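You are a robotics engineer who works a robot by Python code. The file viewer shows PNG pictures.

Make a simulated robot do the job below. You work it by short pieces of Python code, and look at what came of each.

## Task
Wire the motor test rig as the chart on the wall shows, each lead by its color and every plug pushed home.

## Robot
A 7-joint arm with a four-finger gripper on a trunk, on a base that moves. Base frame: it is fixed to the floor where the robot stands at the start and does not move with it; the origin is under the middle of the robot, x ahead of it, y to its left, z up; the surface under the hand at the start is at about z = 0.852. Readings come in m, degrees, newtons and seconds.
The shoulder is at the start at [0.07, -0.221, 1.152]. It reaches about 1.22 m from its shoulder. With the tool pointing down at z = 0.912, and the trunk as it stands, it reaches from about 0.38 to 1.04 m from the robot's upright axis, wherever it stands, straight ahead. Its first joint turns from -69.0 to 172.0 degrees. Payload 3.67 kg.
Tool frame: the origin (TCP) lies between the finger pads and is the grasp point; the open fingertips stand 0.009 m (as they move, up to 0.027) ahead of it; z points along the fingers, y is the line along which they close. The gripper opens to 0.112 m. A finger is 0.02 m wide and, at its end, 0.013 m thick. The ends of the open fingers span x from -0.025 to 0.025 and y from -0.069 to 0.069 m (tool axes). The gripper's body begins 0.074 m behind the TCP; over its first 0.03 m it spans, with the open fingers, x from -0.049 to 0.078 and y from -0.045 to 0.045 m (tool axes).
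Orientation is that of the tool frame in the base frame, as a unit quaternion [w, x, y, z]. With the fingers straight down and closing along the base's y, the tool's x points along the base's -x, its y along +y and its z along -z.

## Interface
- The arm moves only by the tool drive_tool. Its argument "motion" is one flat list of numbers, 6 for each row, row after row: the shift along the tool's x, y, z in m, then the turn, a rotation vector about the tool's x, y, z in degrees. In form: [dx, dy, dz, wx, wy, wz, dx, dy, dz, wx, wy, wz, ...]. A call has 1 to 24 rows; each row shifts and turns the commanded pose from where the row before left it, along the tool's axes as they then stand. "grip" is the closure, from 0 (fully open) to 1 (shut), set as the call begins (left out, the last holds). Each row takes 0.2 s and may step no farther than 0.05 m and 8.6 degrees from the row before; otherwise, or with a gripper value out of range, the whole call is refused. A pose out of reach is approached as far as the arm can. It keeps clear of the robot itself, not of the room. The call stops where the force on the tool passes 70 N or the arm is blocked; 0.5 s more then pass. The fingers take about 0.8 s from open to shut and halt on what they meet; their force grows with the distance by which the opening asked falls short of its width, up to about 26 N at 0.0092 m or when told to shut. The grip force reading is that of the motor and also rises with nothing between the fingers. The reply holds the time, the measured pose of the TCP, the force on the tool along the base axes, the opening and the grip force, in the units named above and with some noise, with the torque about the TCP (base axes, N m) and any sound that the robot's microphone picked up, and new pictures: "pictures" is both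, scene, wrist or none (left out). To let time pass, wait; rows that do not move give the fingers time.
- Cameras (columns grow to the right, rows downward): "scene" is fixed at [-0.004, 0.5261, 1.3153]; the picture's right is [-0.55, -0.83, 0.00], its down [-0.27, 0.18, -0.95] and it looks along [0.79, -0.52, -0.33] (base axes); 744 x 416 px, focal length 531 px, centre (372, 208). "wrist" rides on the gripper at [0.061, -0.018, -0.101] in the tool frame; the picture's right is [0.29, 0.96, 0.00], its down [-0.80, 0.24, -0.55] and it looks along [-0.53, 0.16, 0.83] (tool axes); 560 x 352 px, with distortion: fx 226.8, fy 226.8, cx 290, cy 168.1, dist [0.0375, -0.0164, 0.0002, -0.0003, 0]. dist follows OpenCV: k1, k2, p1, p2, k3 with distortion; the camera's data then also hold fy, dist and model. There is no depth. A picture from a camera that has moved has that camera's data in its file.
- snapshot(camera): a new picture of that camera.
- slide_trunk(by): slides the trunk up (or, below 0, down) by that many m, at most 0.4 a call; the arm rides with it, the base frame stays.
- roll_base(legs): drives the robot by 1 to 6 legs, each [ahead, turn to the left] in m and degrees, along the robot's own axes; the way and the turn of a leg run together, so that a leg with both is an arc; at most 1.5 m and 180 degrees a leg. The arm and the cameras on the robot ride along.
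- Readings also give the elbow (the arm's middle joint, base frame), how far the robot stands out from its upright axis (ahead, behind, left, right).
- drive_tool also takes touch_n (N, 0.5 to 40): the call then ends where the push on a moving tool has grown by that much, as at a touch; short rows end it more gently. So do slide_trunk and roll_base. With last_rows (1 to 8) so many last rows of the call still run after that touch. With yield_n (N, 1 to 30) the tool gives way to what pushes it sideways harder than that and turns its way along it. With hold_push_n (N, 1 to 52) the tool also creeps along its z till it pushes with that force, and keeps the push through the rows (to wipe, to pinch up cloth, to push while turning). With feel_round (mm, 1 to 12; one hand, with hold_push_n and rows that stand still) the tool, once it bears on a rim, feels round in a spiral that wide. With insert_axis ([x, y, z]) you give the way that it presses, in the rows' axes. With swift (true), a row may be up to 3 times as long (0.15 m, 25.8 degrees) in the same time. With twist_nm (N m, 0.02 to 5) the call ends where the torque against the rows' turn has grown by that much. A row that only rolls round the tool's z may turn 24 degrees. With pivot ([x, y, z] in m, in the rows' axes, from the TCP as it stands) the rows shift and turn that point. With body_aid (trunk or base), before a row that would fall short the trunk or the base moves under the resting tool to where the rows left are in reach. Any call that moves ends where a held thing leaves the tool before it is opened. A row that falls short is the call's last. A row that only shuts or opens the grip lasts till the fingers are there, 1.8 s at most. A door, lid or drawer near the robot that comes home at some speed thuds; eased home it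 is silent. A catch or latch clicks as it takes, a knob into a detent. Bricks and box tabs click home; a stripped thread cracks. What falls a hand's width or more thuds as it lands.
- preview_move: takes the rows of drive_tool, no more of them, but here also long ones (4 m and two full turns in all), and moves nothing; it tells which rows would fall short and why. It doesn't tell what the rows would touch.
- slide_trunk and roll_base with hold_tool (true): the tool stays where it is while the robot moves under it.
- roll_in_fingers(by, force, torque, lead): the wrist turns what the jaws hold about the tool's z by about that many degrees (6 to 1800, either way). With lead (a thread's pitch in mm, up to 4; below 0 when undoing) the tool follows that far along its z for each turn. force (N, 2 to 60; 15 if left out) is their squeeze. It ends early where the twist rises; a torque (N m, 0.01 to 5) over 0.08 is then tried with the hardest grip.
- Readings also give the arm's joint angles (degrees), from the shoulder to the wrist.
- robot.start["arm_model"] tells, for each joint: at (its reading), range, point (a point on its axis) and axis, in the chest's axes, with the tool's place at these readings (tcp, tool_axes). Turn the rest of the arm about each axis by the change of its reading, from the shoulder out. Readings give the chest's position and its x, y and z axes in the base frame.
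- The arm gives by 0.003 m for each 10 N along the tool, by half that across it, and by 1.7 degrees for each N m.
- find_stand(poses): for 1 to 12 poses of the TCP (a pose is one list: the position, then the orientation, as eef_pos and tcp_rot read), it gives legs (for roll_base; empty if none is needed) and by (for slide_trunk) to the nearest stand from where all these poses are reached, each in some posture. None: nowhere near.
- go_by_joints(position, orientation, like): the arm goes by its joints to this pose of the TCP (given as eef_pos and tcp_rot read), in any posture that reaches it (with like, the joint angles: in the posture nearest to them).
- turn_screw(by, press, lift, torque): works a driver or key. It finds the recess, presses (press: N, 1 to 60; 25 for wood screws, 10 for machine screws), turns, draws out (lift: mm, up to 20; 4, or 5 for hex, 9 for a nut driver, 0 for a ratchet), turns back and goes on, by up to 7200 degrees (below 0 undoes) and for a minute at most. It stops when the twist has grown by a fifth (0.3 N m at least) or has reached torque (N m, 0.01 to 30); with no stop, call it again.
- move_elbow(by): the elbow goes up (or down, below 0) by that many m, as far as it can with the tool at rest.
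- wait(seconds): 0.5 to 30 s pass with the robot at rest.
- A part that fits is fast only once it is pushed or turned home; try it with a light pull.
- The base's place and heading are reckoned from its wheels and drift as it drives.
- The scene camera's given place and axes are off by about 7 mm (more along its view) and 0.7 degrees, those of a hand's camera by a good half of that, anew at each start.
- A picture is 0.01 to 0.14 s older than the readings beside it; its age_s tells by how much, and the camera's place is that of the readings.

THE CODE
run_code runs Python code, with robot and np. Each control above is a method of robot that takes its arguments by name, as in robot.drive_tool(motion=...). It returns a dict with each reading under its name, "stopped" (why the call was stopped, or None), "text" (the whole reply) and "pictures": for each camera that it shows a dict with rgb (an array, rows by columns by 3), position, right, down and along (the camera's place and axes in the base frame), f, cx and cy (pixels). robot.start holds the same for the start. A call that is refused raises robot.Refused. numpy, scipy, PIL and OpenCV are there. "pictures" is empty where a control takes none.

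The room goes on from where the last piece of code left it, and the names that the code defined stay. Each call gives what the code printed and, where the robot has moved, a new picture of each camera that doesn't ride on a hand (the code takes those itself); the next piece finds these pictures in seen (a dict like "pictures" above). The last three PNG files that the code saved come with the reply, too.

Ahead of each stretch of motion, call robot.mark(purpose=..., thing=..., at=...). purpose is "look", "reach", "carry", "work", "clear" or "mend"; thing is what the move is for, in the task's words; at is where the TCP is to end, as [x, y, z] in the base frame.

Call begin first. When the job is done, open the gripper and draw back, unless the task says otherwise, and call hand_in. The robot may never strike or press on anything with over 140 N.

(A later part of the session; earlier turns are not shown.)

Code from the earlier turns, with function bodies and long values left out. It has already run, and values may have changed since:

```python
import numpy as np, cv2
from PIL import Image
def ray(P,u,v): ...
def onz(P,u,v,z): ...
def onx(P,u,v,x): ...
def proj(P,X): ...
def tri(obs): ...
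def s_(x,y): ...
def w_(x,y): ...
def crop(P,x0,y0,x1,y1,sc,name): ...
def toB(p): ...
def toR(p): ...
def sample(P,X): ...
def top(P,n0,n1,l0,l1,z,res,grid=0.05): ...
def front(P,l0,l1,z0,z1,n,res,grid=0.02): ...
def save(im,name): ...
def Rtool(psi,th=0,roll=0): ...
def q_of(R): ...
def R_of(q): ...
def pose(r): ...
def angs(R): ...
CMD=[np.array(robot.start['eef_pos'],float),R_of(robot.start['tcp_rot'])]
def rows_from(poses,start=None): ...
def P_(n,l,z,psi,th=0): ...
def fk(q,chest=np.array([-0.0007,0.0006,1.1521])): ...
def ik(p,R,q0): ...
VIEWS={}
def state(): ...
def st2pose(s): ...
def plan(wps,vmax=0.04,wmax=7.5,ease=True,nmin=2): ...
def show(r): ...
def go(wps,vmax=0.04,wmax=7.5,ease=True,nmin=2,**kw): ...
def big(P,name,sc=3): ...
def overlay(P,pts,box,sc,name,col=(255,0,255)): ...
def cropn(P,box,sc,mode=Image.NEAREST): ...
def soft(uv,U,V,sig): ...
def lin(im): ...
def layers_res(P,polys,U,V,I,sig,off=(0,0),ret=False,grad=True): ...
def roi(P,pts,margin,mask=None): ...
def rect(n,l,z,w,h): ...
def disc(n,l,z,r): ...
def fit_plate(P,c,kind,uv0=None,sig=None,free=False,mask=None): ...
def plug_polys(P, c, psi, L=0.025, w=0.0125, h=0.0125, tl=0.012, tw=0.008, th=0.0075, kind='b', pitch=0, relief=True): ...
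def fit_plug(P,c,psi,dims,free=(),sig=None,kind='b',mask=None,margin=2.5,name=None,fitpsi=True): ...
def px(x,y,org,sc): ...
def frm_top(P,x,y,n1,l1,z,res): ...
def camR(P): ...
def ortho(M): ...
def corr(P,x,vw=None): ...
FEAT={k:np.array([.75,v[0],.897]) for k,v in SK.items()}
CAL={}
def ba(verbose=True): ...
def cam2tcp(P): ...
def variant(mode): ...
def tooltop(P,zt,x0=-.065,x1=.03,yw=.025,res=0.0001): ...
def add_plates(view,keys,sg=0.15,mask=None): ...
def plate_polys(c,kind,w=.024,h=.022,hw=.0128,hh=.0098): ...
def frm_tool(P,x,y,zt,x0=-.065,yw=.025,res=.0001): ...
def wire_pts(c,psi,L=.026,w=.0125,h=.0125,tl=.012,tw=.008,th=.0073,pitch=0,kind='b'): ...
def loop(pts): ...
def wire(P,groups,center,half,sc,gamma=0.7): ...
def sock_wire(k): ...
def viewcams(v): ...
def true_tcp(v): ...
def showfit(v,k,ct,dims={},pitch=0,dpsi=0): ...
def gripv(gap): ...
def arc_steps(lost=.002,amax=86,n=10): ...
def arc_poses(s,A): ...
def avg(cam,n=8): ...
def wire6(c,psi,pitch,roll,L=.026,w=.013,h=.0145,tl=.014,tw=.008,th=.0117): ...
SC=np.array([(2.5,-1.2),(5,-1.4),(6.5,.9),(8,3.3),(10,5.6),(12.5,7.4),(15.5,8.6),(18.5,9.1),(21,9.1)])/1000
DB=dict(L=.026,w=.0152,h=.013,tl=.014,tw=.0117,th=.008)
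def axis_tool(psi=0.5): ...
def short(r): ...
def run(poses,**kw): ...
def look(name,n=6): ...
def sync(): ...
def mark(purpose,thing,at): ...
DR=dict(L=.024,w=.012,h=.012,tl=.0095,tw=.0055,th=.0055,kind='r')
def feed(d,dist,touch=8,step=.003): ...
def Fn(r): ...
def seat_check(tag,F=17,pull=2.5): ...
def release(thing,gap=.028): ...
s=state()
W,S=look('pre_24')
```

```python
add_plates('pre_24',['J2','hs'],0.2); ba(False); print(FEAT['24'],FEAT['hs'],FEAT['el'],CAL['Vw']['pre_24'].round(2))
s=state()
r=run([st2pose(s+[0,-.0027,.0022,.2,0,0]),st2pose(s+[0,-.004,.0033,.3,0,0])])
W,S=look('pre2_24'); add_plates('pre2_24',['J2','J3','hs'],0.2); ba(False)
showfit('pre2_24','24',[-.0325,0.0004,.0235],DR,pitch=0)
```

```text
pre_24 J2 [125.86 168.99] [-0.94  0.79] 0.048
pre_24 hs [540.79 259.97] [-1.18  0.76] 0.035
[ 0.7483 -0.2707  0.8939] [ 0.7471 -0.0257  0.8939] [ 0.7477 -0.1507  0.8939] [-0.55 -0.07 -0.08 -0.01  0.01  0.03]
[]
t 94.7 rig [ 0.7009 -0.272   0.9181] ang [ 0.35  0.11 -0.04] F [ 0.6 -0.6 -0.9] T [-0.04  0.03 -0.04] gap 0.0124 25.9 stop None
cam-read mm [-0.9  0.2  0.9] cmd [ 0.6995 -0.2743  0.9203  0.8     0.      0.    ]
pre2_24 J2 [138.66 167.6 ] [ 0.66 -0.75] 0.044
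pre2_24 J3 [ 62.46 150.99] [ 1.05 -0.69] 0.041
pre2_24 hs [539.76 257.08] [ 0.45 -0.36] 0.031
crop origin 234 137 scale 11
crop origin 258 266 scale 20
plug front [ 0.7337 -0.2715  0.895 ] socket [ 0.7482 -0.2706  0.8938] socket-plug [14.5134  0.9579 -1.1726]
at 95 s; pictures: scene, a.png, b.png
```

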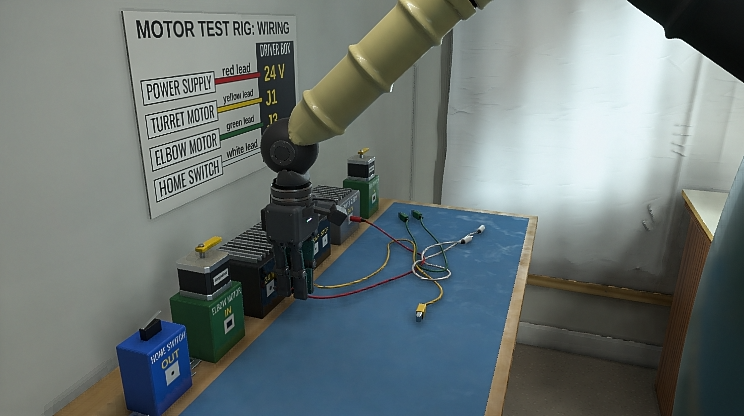

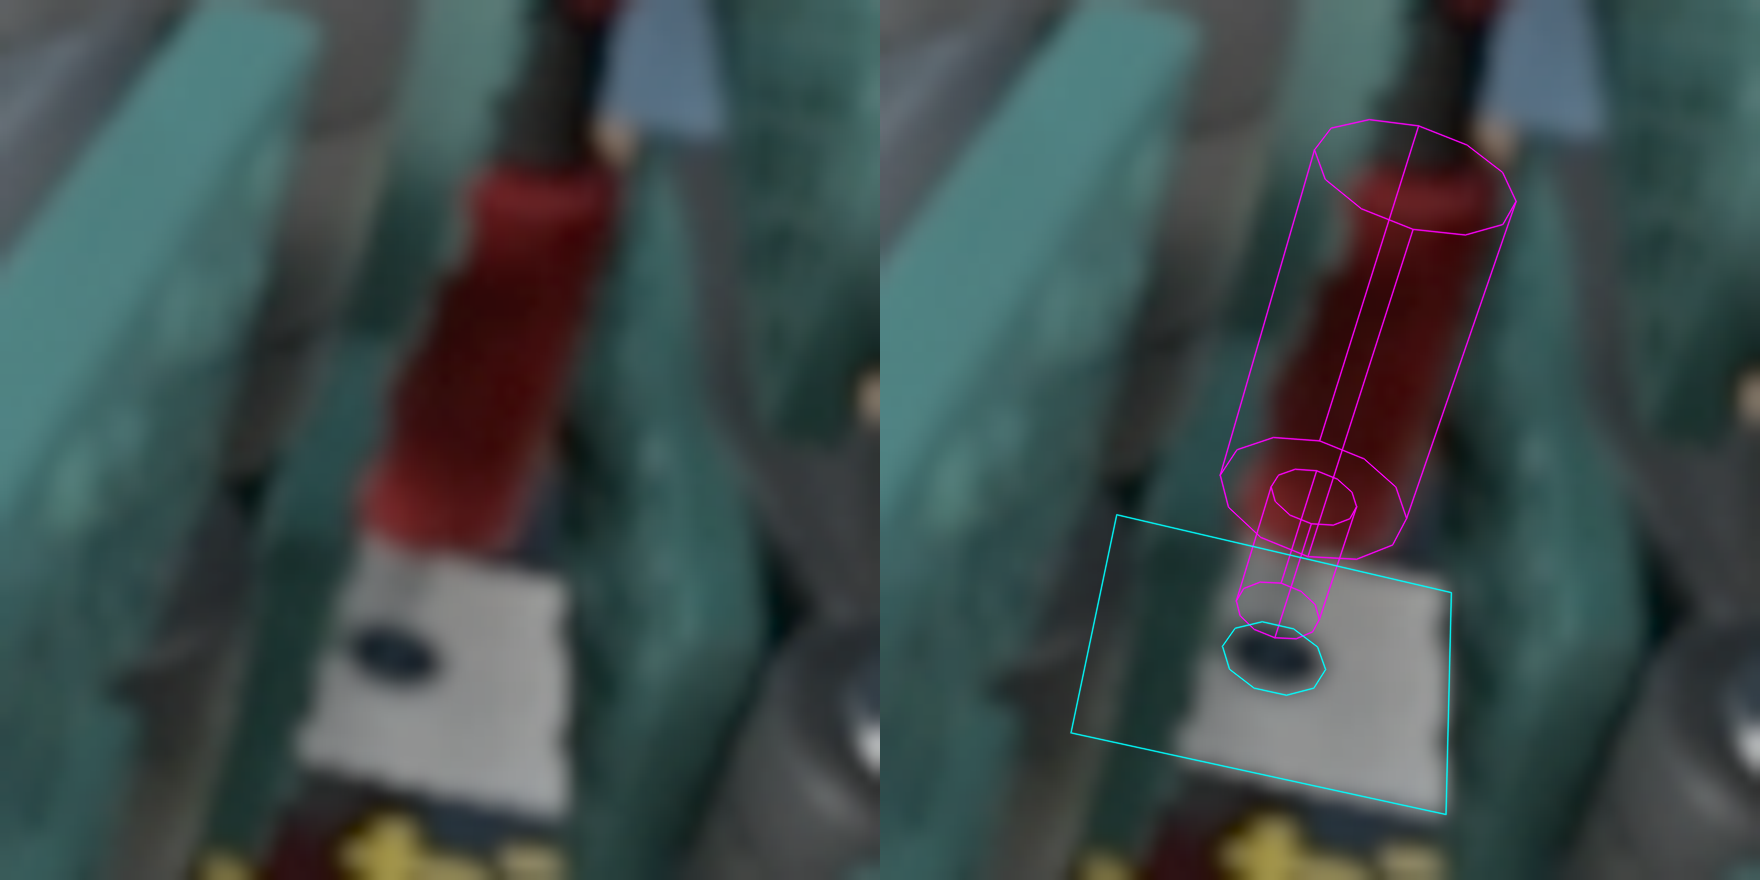

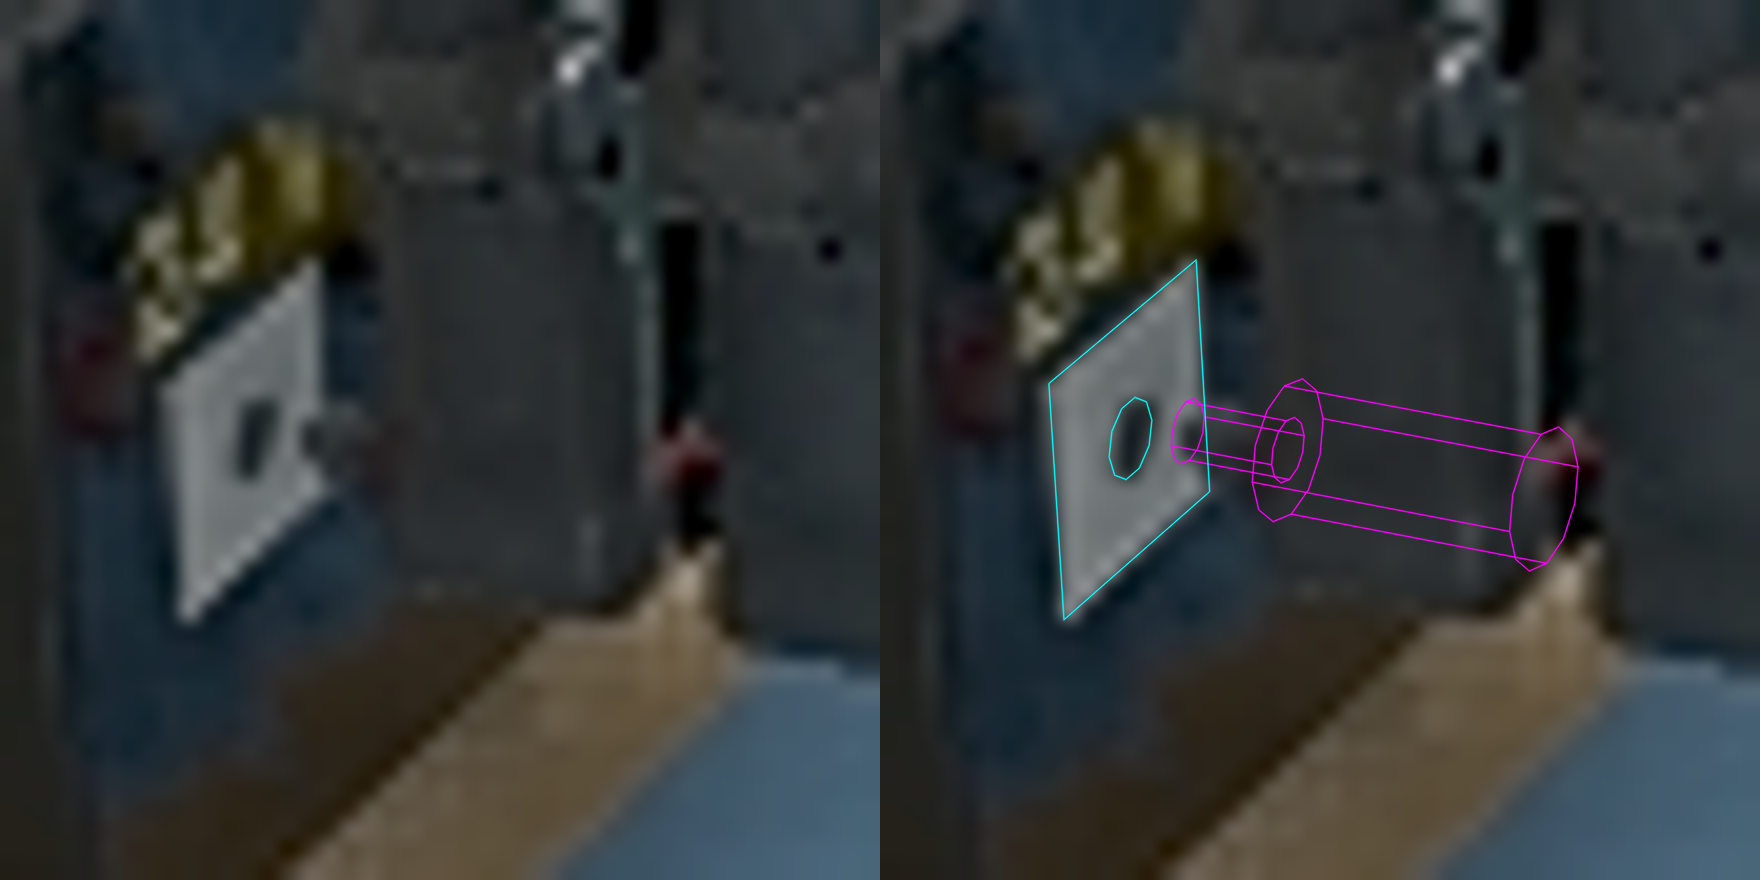

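```python
mark('work','red plug into driver box 24 V',[.715,-.2712,.9178])
r=feed([0,.0007,-.0003,0,0,0],.02)
W,S=look('in_24')
showfit('in_24','24',[-.0325,0.0004,.024],DR,pitch=0)
```

```text
["stopped in row 6: the force on the tool changed by as much as was asked; the commanded pose now lies on the row's line, as far along as the tool got"]
t 96.4 rig [ 0.7099 -0.2711  0.9182] ang [ 0.6  -0.15 -0.07] F [ 1.3  0.5 -2.3] T [ 0.01 -0.01  0.04] gap 0.0124 25.3 stop stopped in row 6: the force on the tool changed by as much as was asked; the commanded pose now lies on the row's line, as far along as the tool got
cam-read mm [ 0.3 -0.1  0.5] cmd [ 0.7099 -0.2711  0.9182  0.5998 -0.1453 -0.0717]
crop origin 234 136 scale 11
crop origin 253 266 scale 20
plug front [ 0.7424 -0.2704  0.8941] socket [ 0.7482 -0.2706  0.8938] socket-plug [ 5.8083 -0.1632 -0.3298]
at 96 s; pictures: scene, a.png, b.png
```

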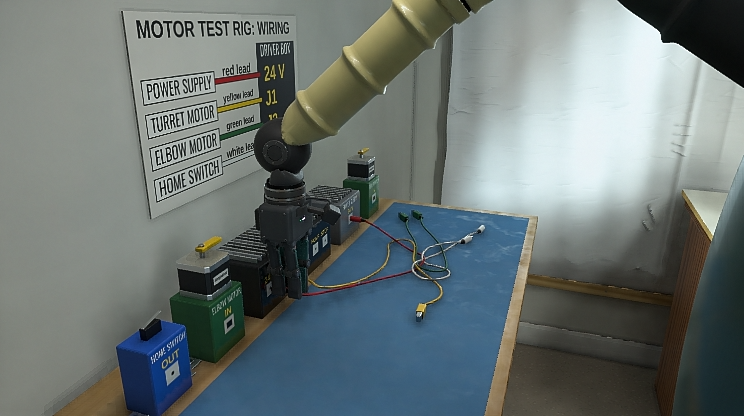

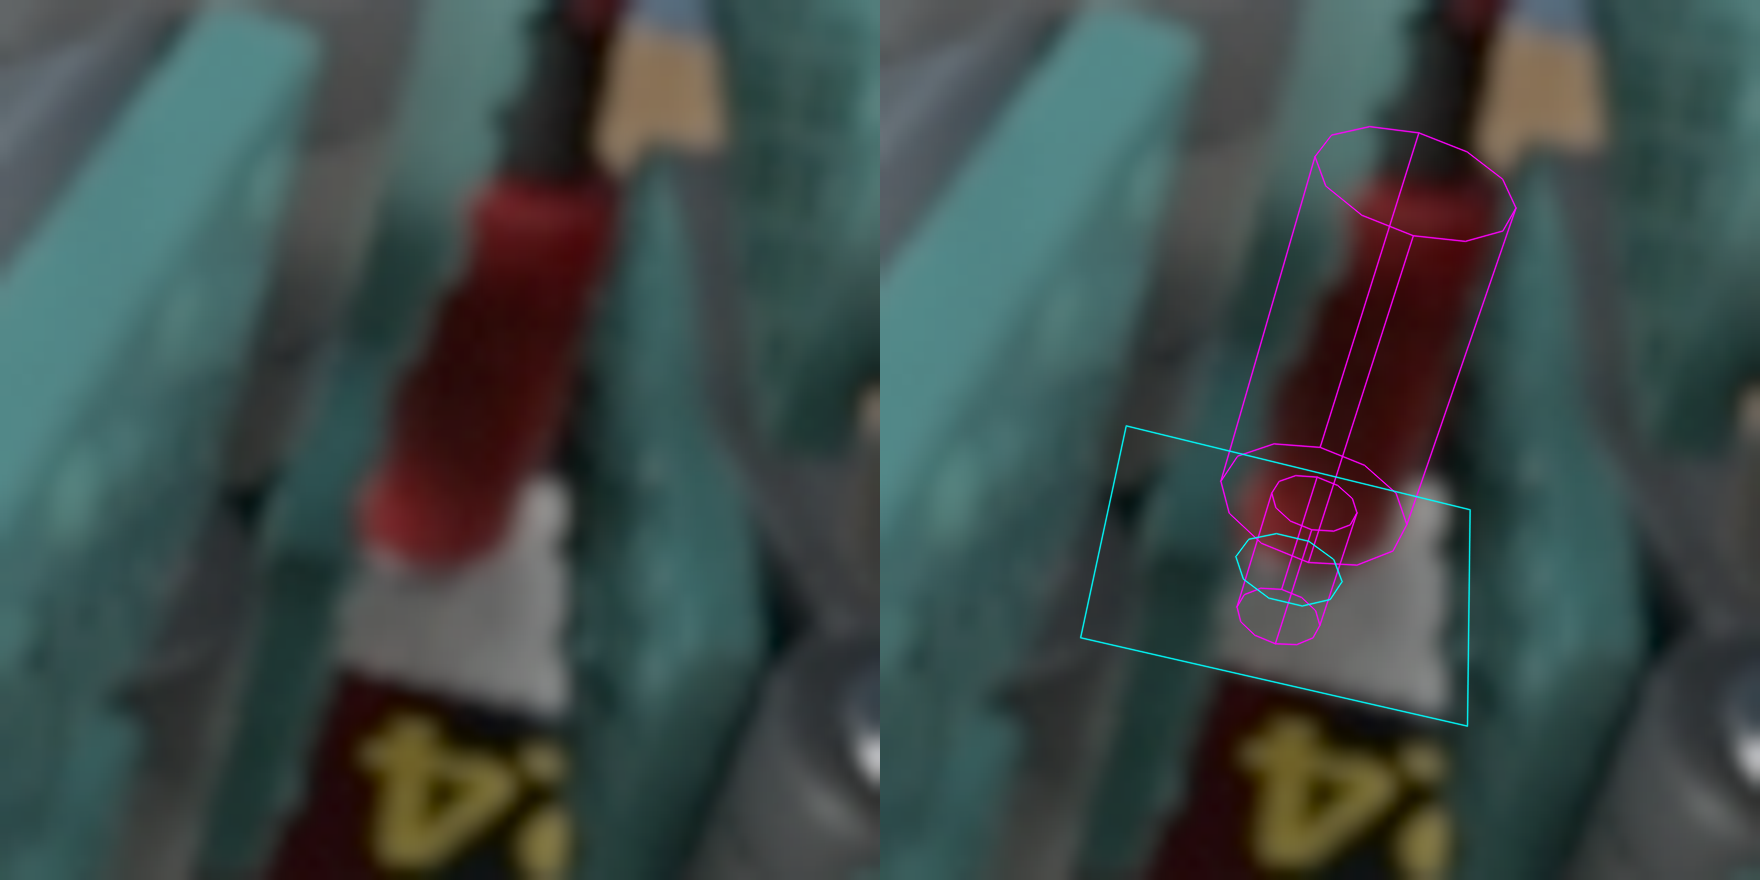

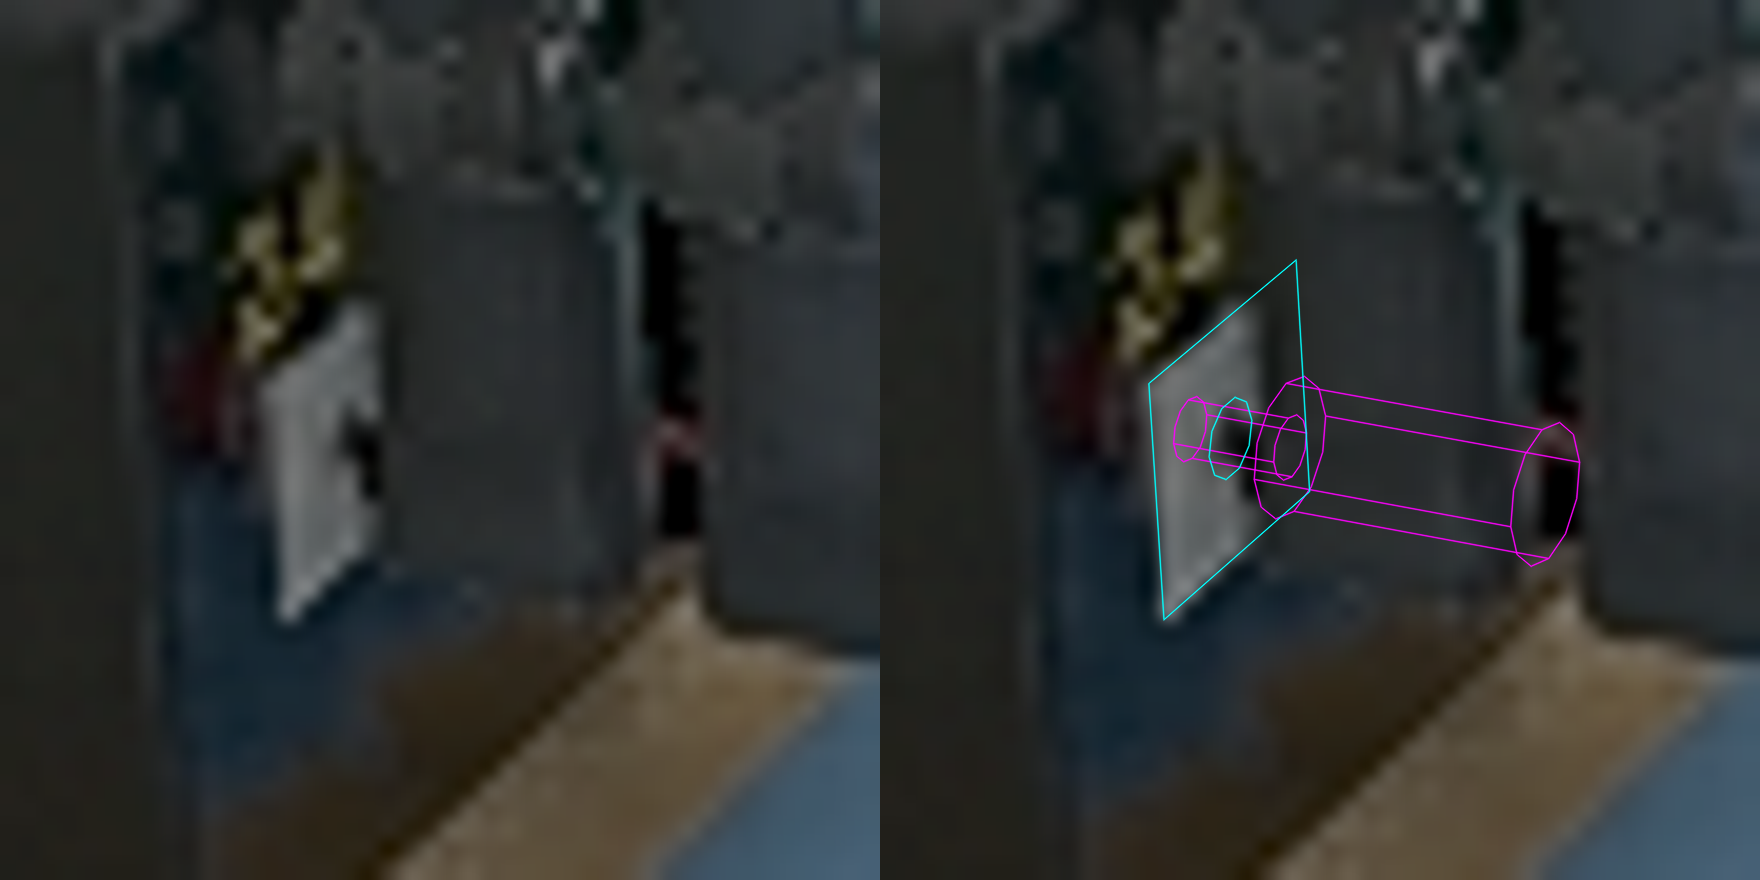

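```python
print(state())
```

```text
[ 0.7099 -0.2711  0.9182  0.5998 -0.1453 -0.0717]
at 96 s; pictures: none, as the robot has not moved
```

```python
mark('work','red plug into driver 24 V',state()[:3]+[.006,0,0])
r=run([st2pose(state()+[0,0,-.0005,0,0,0])]*8,hold_push_n=18,insert_axis=axis_tool())
print(r['text'][:1200])
W,S=look('home_24'); big(W,'w.png')
```

```text
['mean force: [-10.93, -6.41, 0.47]', 'heard: snap']
t 98.2 rig [ 0.7143 -0.2704  0.9181] ang [ 0.6  -0.51 -0.07] F [-15.8   1.2   0.4] T [0.01 0.33 0.02] gap 0.0124 26.1 stop None
time_s: 98.2
eef_pos: [0.7338, 0.212, 0.9181]
tcp_rot: [-0.004, -0.321, 0.947, -0.002]
ft_force: [-13.4, -8.5, 0.4]
mean force: [-10.93, -6.41, 0.47]
wrist_torque: [-0.19, 0.27, 0.02]
finger_gap: 0.0124
grasp_force: 26.1
joint angles: [128.3, -15.5, 33.8, 83.2, -23.8, -48.8, 11.8]
elbow: [0.4777, -0.0627, 1.4338]
joints allow a turn about the tool's z of: [20.0, -210.0]
trunk travel left (down, up): [-0.599, 0.241]
robot x, y, heading: [-0.0024, -0.0016, 0.2]
stands out: [0.805, 0.28, 0.3, 0.305]
chest position: [-0.0014, -0.0003, 1.1517]
chest axes: [[1.0, -0.0002, 0.0008], [0.0002, 1.0, 0.0008], [-0.0008, -0.0008, 1.0]]
heard: snap
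cam-read mm [ 1.2 -0.1  0.8] cmd [ 0.7143 -0.2704  0.9181  0.6    -0.5077 -0.0699]
at 98 s; pictures: scene, w.png
```

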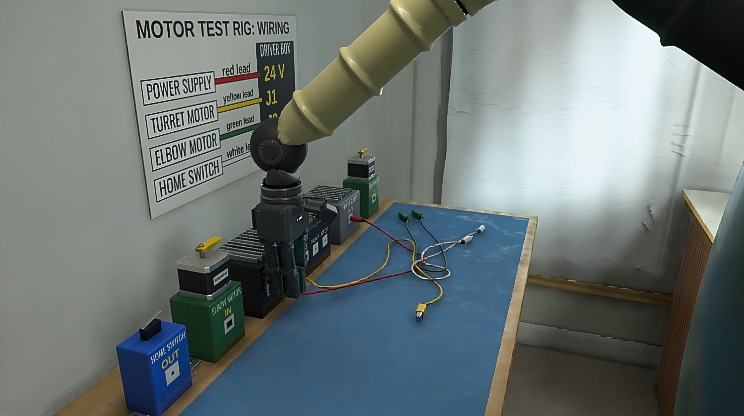

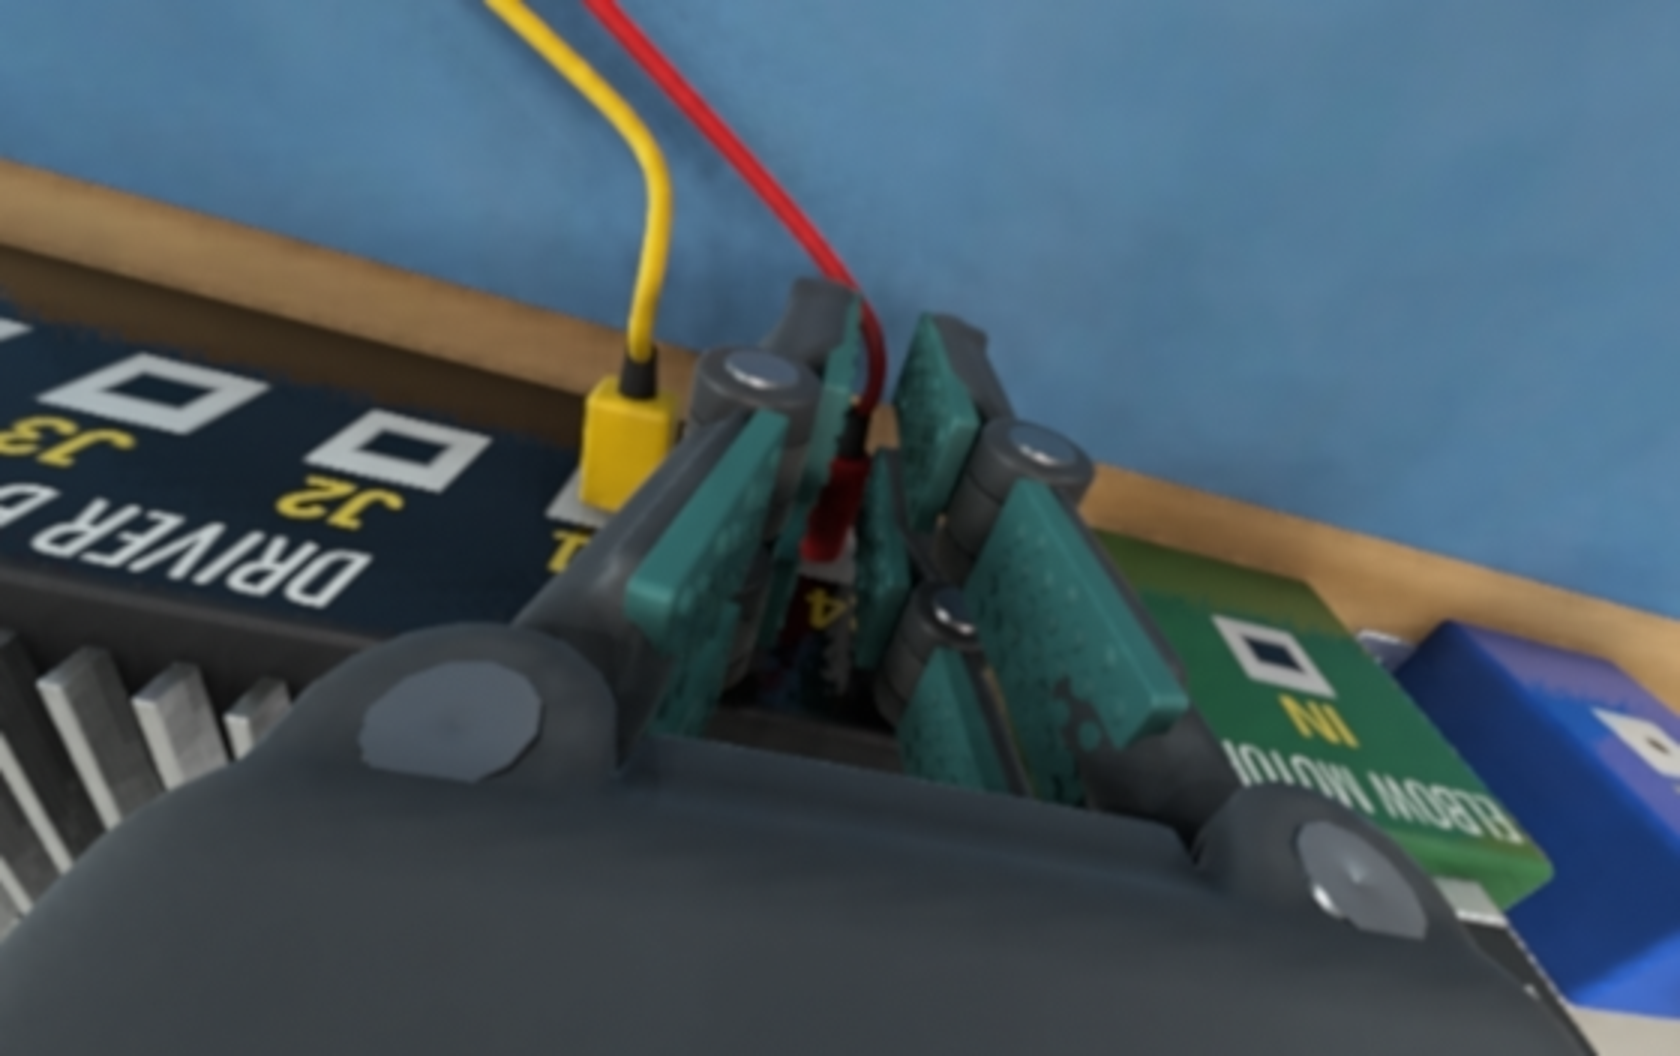

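```python
seat_check('24',F=20,pull=4)
```

```text
['mean force: [-17.13, -10.56, -0.48]']
t 99.2 rig [ 0.7145 -0.2704  0.9182] ang [ 0.71 -0.87 -0.07] F [-20.7   1.3   0. ] T [0.05 0.4  0.07] gap 0.0124 25.5 stop None
cam-read mm [ 0.5 -1.3  0.9] cmd [ 0.7145 -0.2704  0.9182  0.7087 -0.8699 -0.0672]
[]
t 99.9 rig [ 0.714  -0.2703  0.9177] ang [ 0.82 -0.   -0.36] F [ 6.3  0.3 -3.2] T [ 0.01 -0.02  0.  ] gap 0.0124 26.4 stop None
cam-read mm [ 0.6 -0.9 -0. ] cmd [ 0.7057 -0.2703  0.9182  0.7087 -0.8699 -0.0672]
at 100 s; pictures: scene, a.png
```

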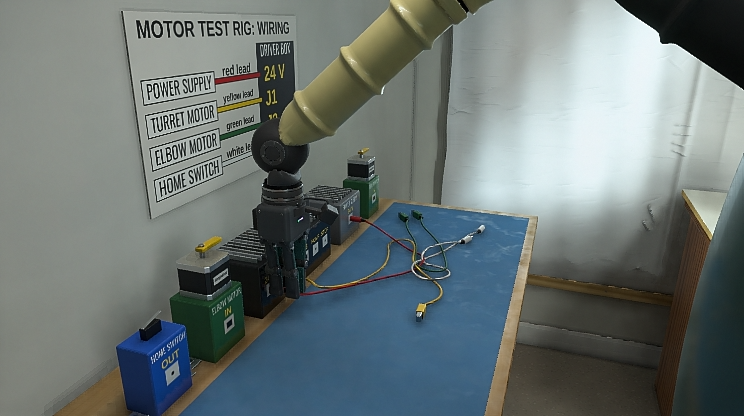

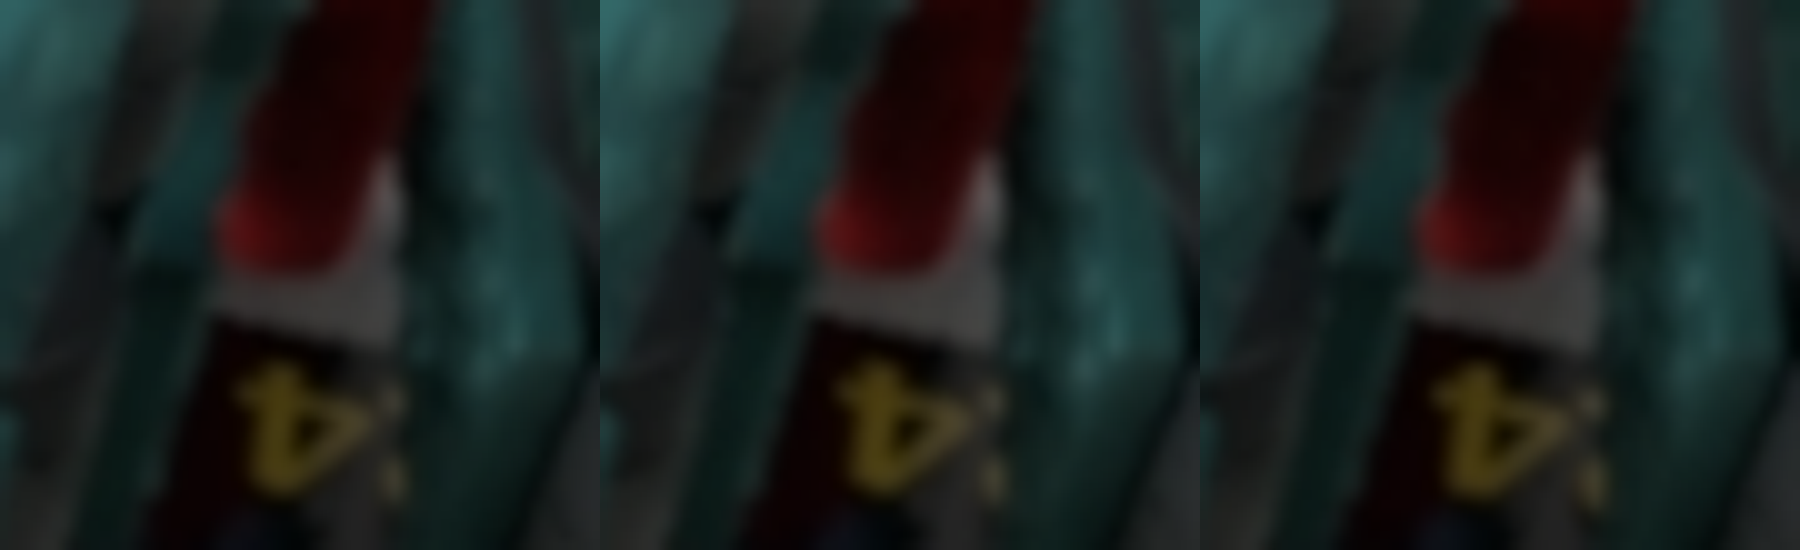

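```python
release('red plug in driver 24 V')
W,S=look('after24')
save(top(S,0.33,0.80,-0.92,-0.2,0.859,0.0004),'a.png'); big(W,'w.png')
```

```text
[]
t 102.2 rig [ 0.7067 -0.2688  0.9421] ang [ 0.71  0.03 -0.25] F [ 0.2  0.5 -0.2] T [ 0.03 -0.01 -0.01] gap 0.0284 0.1 stop None
cam-read mm [-0.1 -1.6  0.8] cmd [ 0.708  -0.2703  0.9417  0.8167 -0.0018 -0.3622]
at 102 s; pictures: scene, a.png, w.png
```

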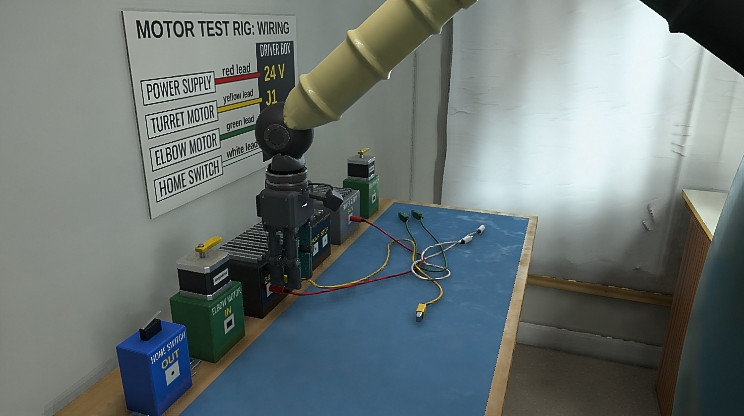

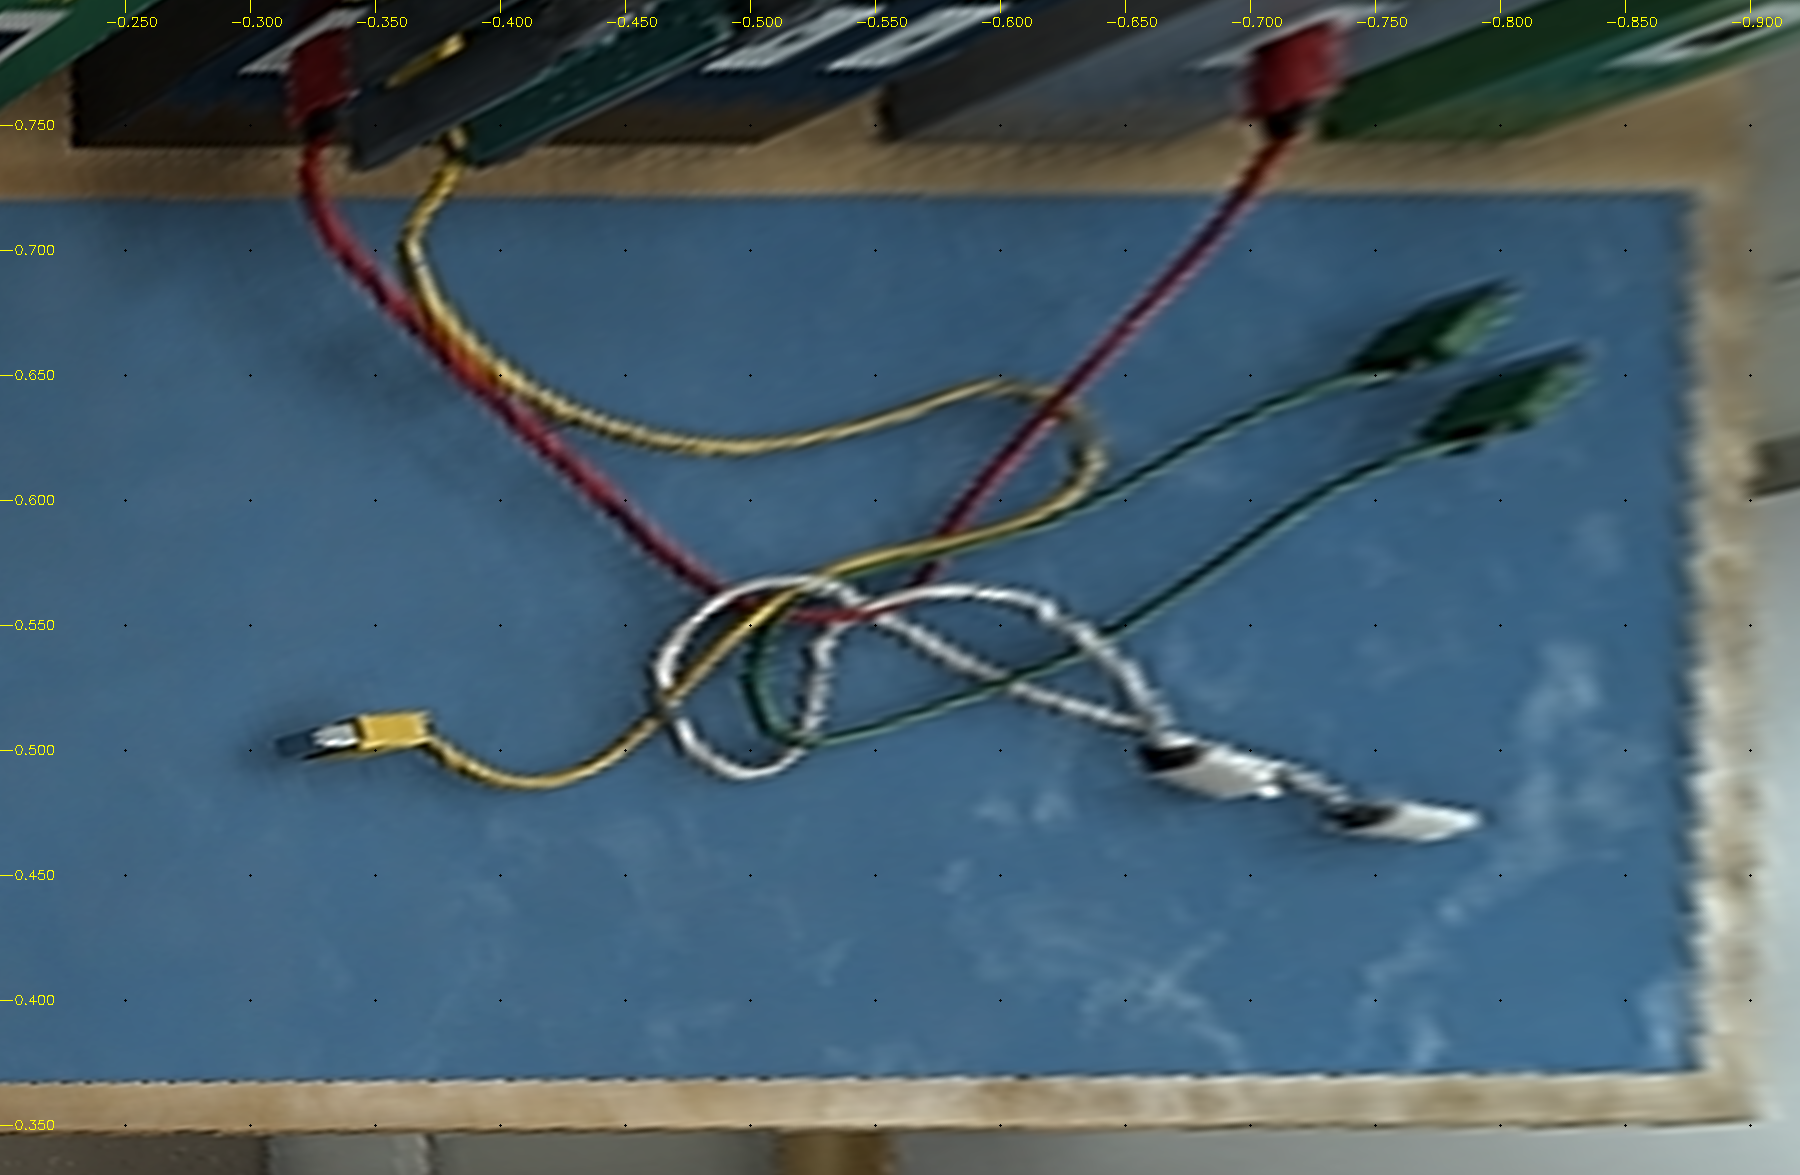

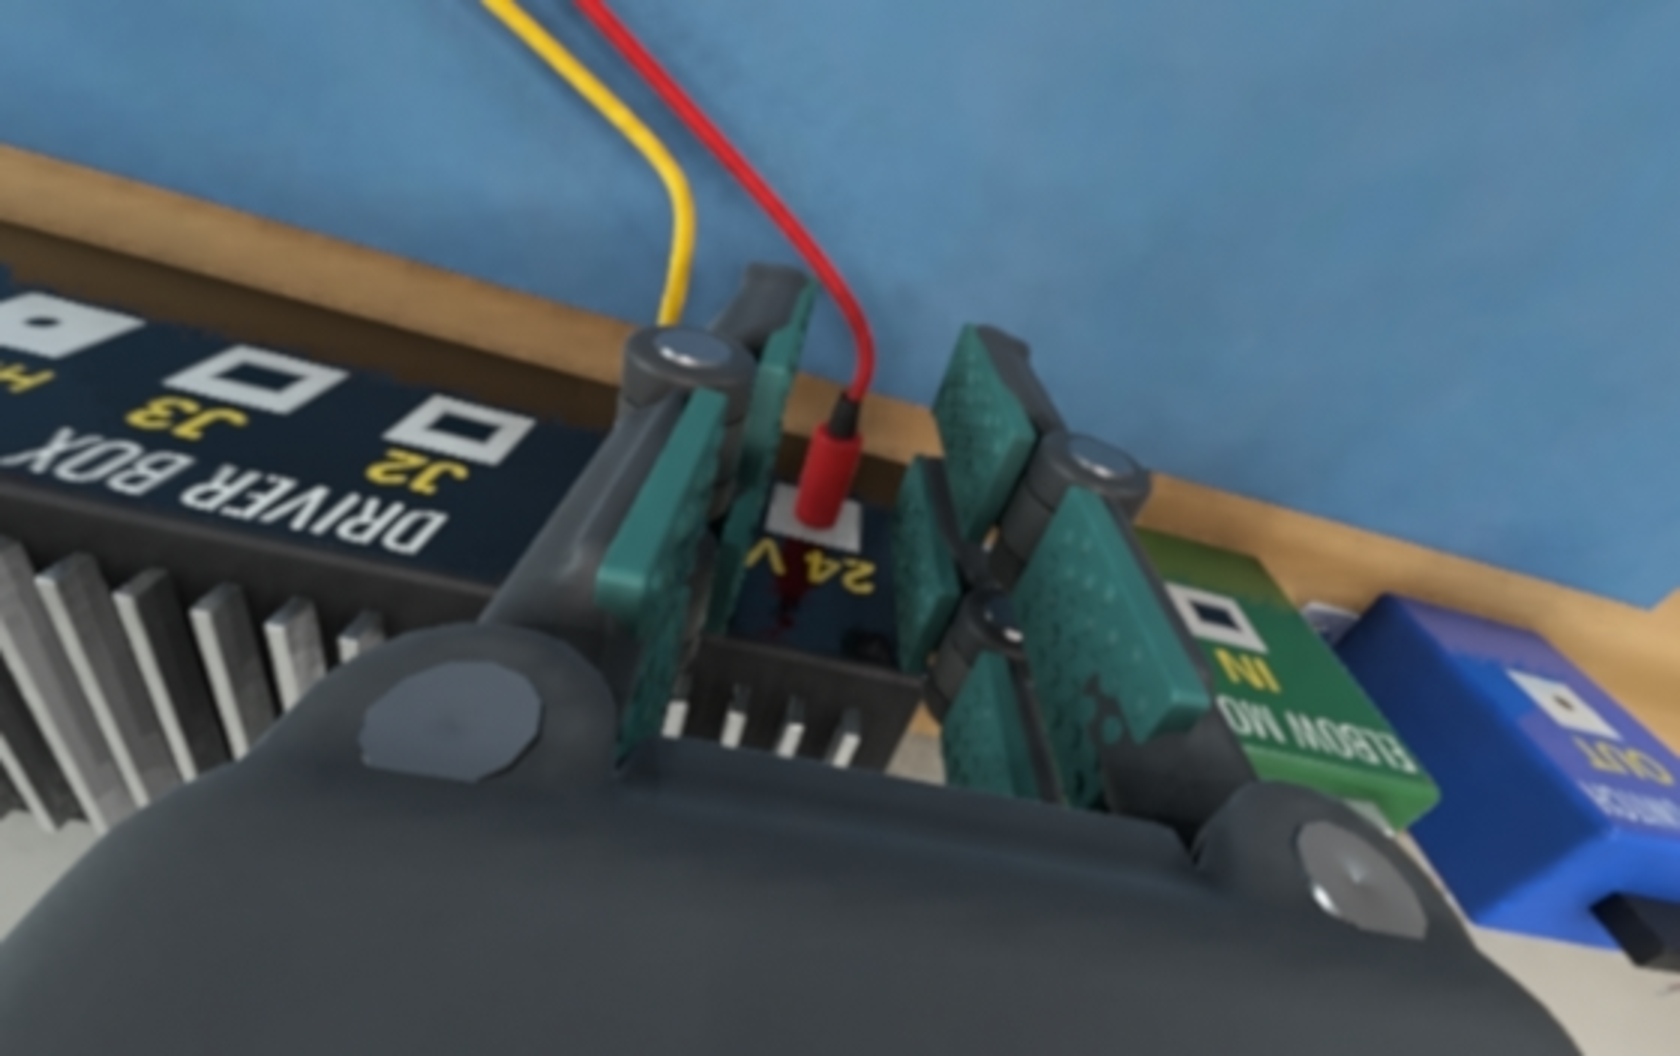

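```python
print(list(VIEWS.keys()))
print(DB,DR,SC)
save(np.hstack([top(S,0.58,0.72,-0.86,-0.68,0.860,0.0002,0.02)]),'a.png')
save(cropn(S,(380,195,500,300),12,Image.BICUBIC),'b.png')
```

```text
['start', 'mid1', 'pre_y2', 'grip_y2', 'pre_J1', 'in_J1', 'feel_J1', 'down_y2', 'over_y2', 'rolled_y2', 'over2', 'half_y2', 'half2_y2', 'over3', 'half3_y2', 'now', 'over4', 'half4', 'sc0', 'sc1', 'grip2_y2', 'pre2_J1', 'in2_J1', 'home_J1', 'push_J1', 'pull_J1', 'pull2_J1', 'pre_r2', 'grip_r2', 'pre_ps', 'in_ps', 'home_ps', 'push_ps', 'pull_ps', 'pre_r1', 'grip_r1', 'grip_r1b', 'mid_r1', 'pre_24', 'pre2_24', 'in_24', 'home_24', 'push_24', 'pull_24', 'after24']
{'L': 0.026, 'w': 0.0152, 'h': 0.013, 'tl': 0.014, 'tw': 0.0117, 'th': 0.008} {'L': 0.024, 'w': 0.012, 'h': 0.012, 'tl': 0.0095, 'tw': 0.0055, 'th': 0.0055, 'kind': 'r'} [[ 0.0025 -0.0012]
 [ 0.005  -0.0014]
 [ 0.0065  0.0009]
 [ 0.008   0.0033]
 [ 0.01    0.0056]
 [ 0.0125  0.0074]
 [ 0.0155  0.0086]
 [ 0.0185  0.0091]
 [ 0.021   0.0091]]
at 102 s; pictures: a.png, b.png
```

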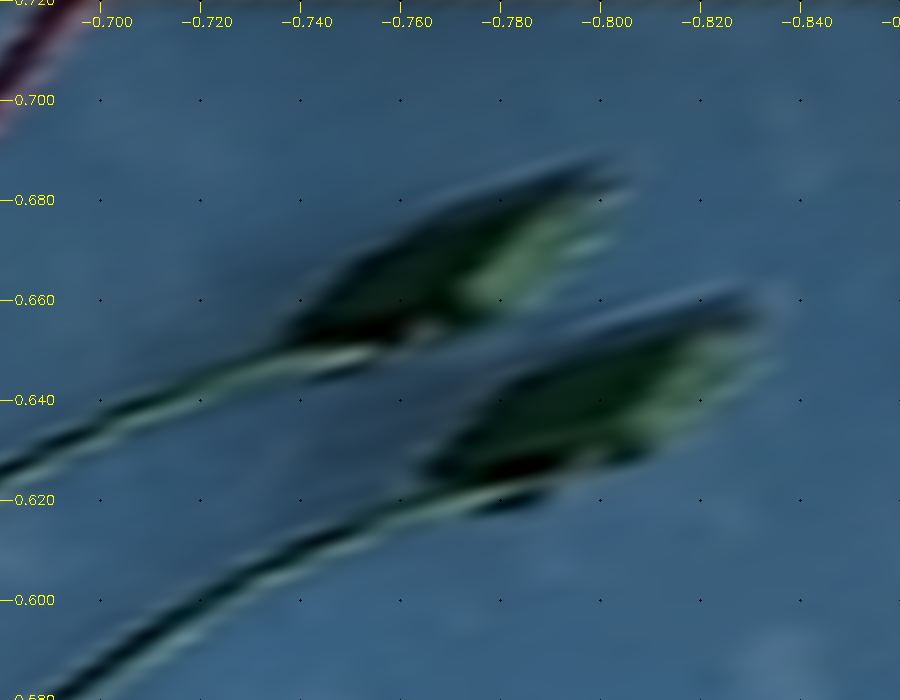

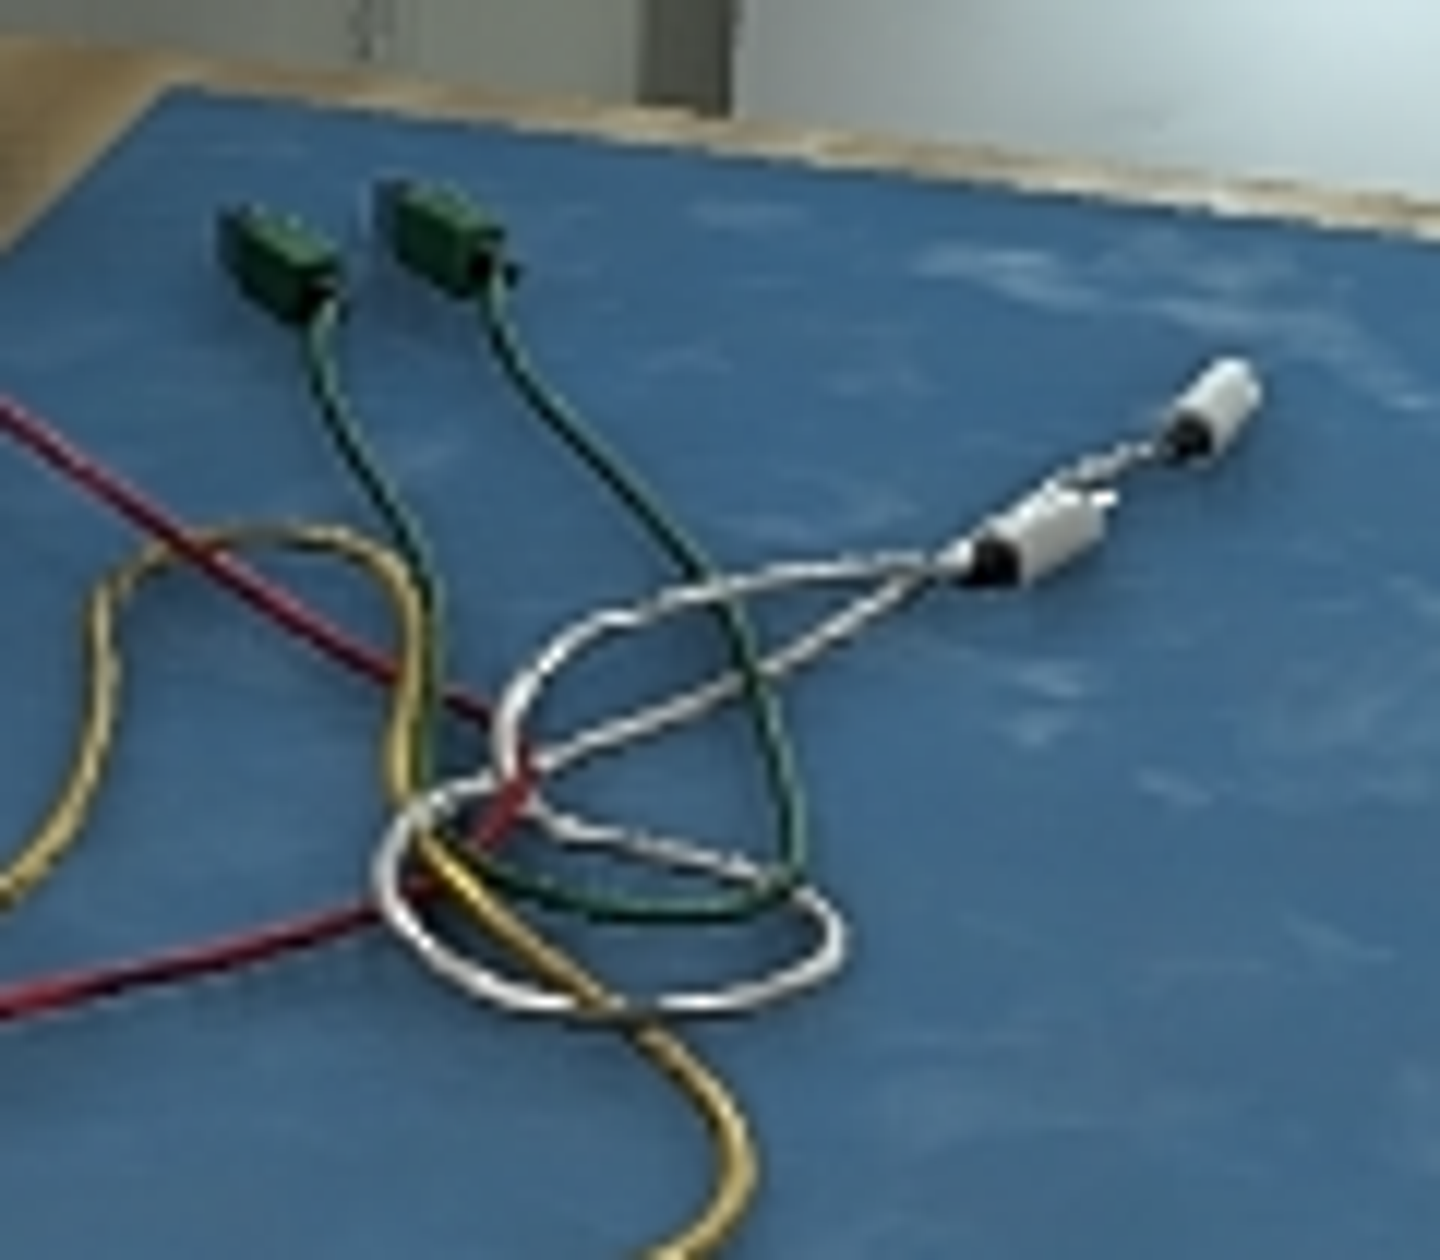

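```python
ims=[]
for v in ['start','pre_r2','pre_r1','after24']:
    Sc=corr(VIEWS[v][1],CAL['xs'])
    ims.append(cropn(Sc,(350,195,510,335),6,Image.BICUBIC))
save(np.vstack([np.hstack(ims[:2]),np.hstack(ims[2:])]),'a.png')
Sx=avg('scene',24)
save(cropn(Sx,(400,232,470,290),22,Image.LANCZOS),'b.png')
```

```text
at 102 s; pictures: a.png, b.png
```

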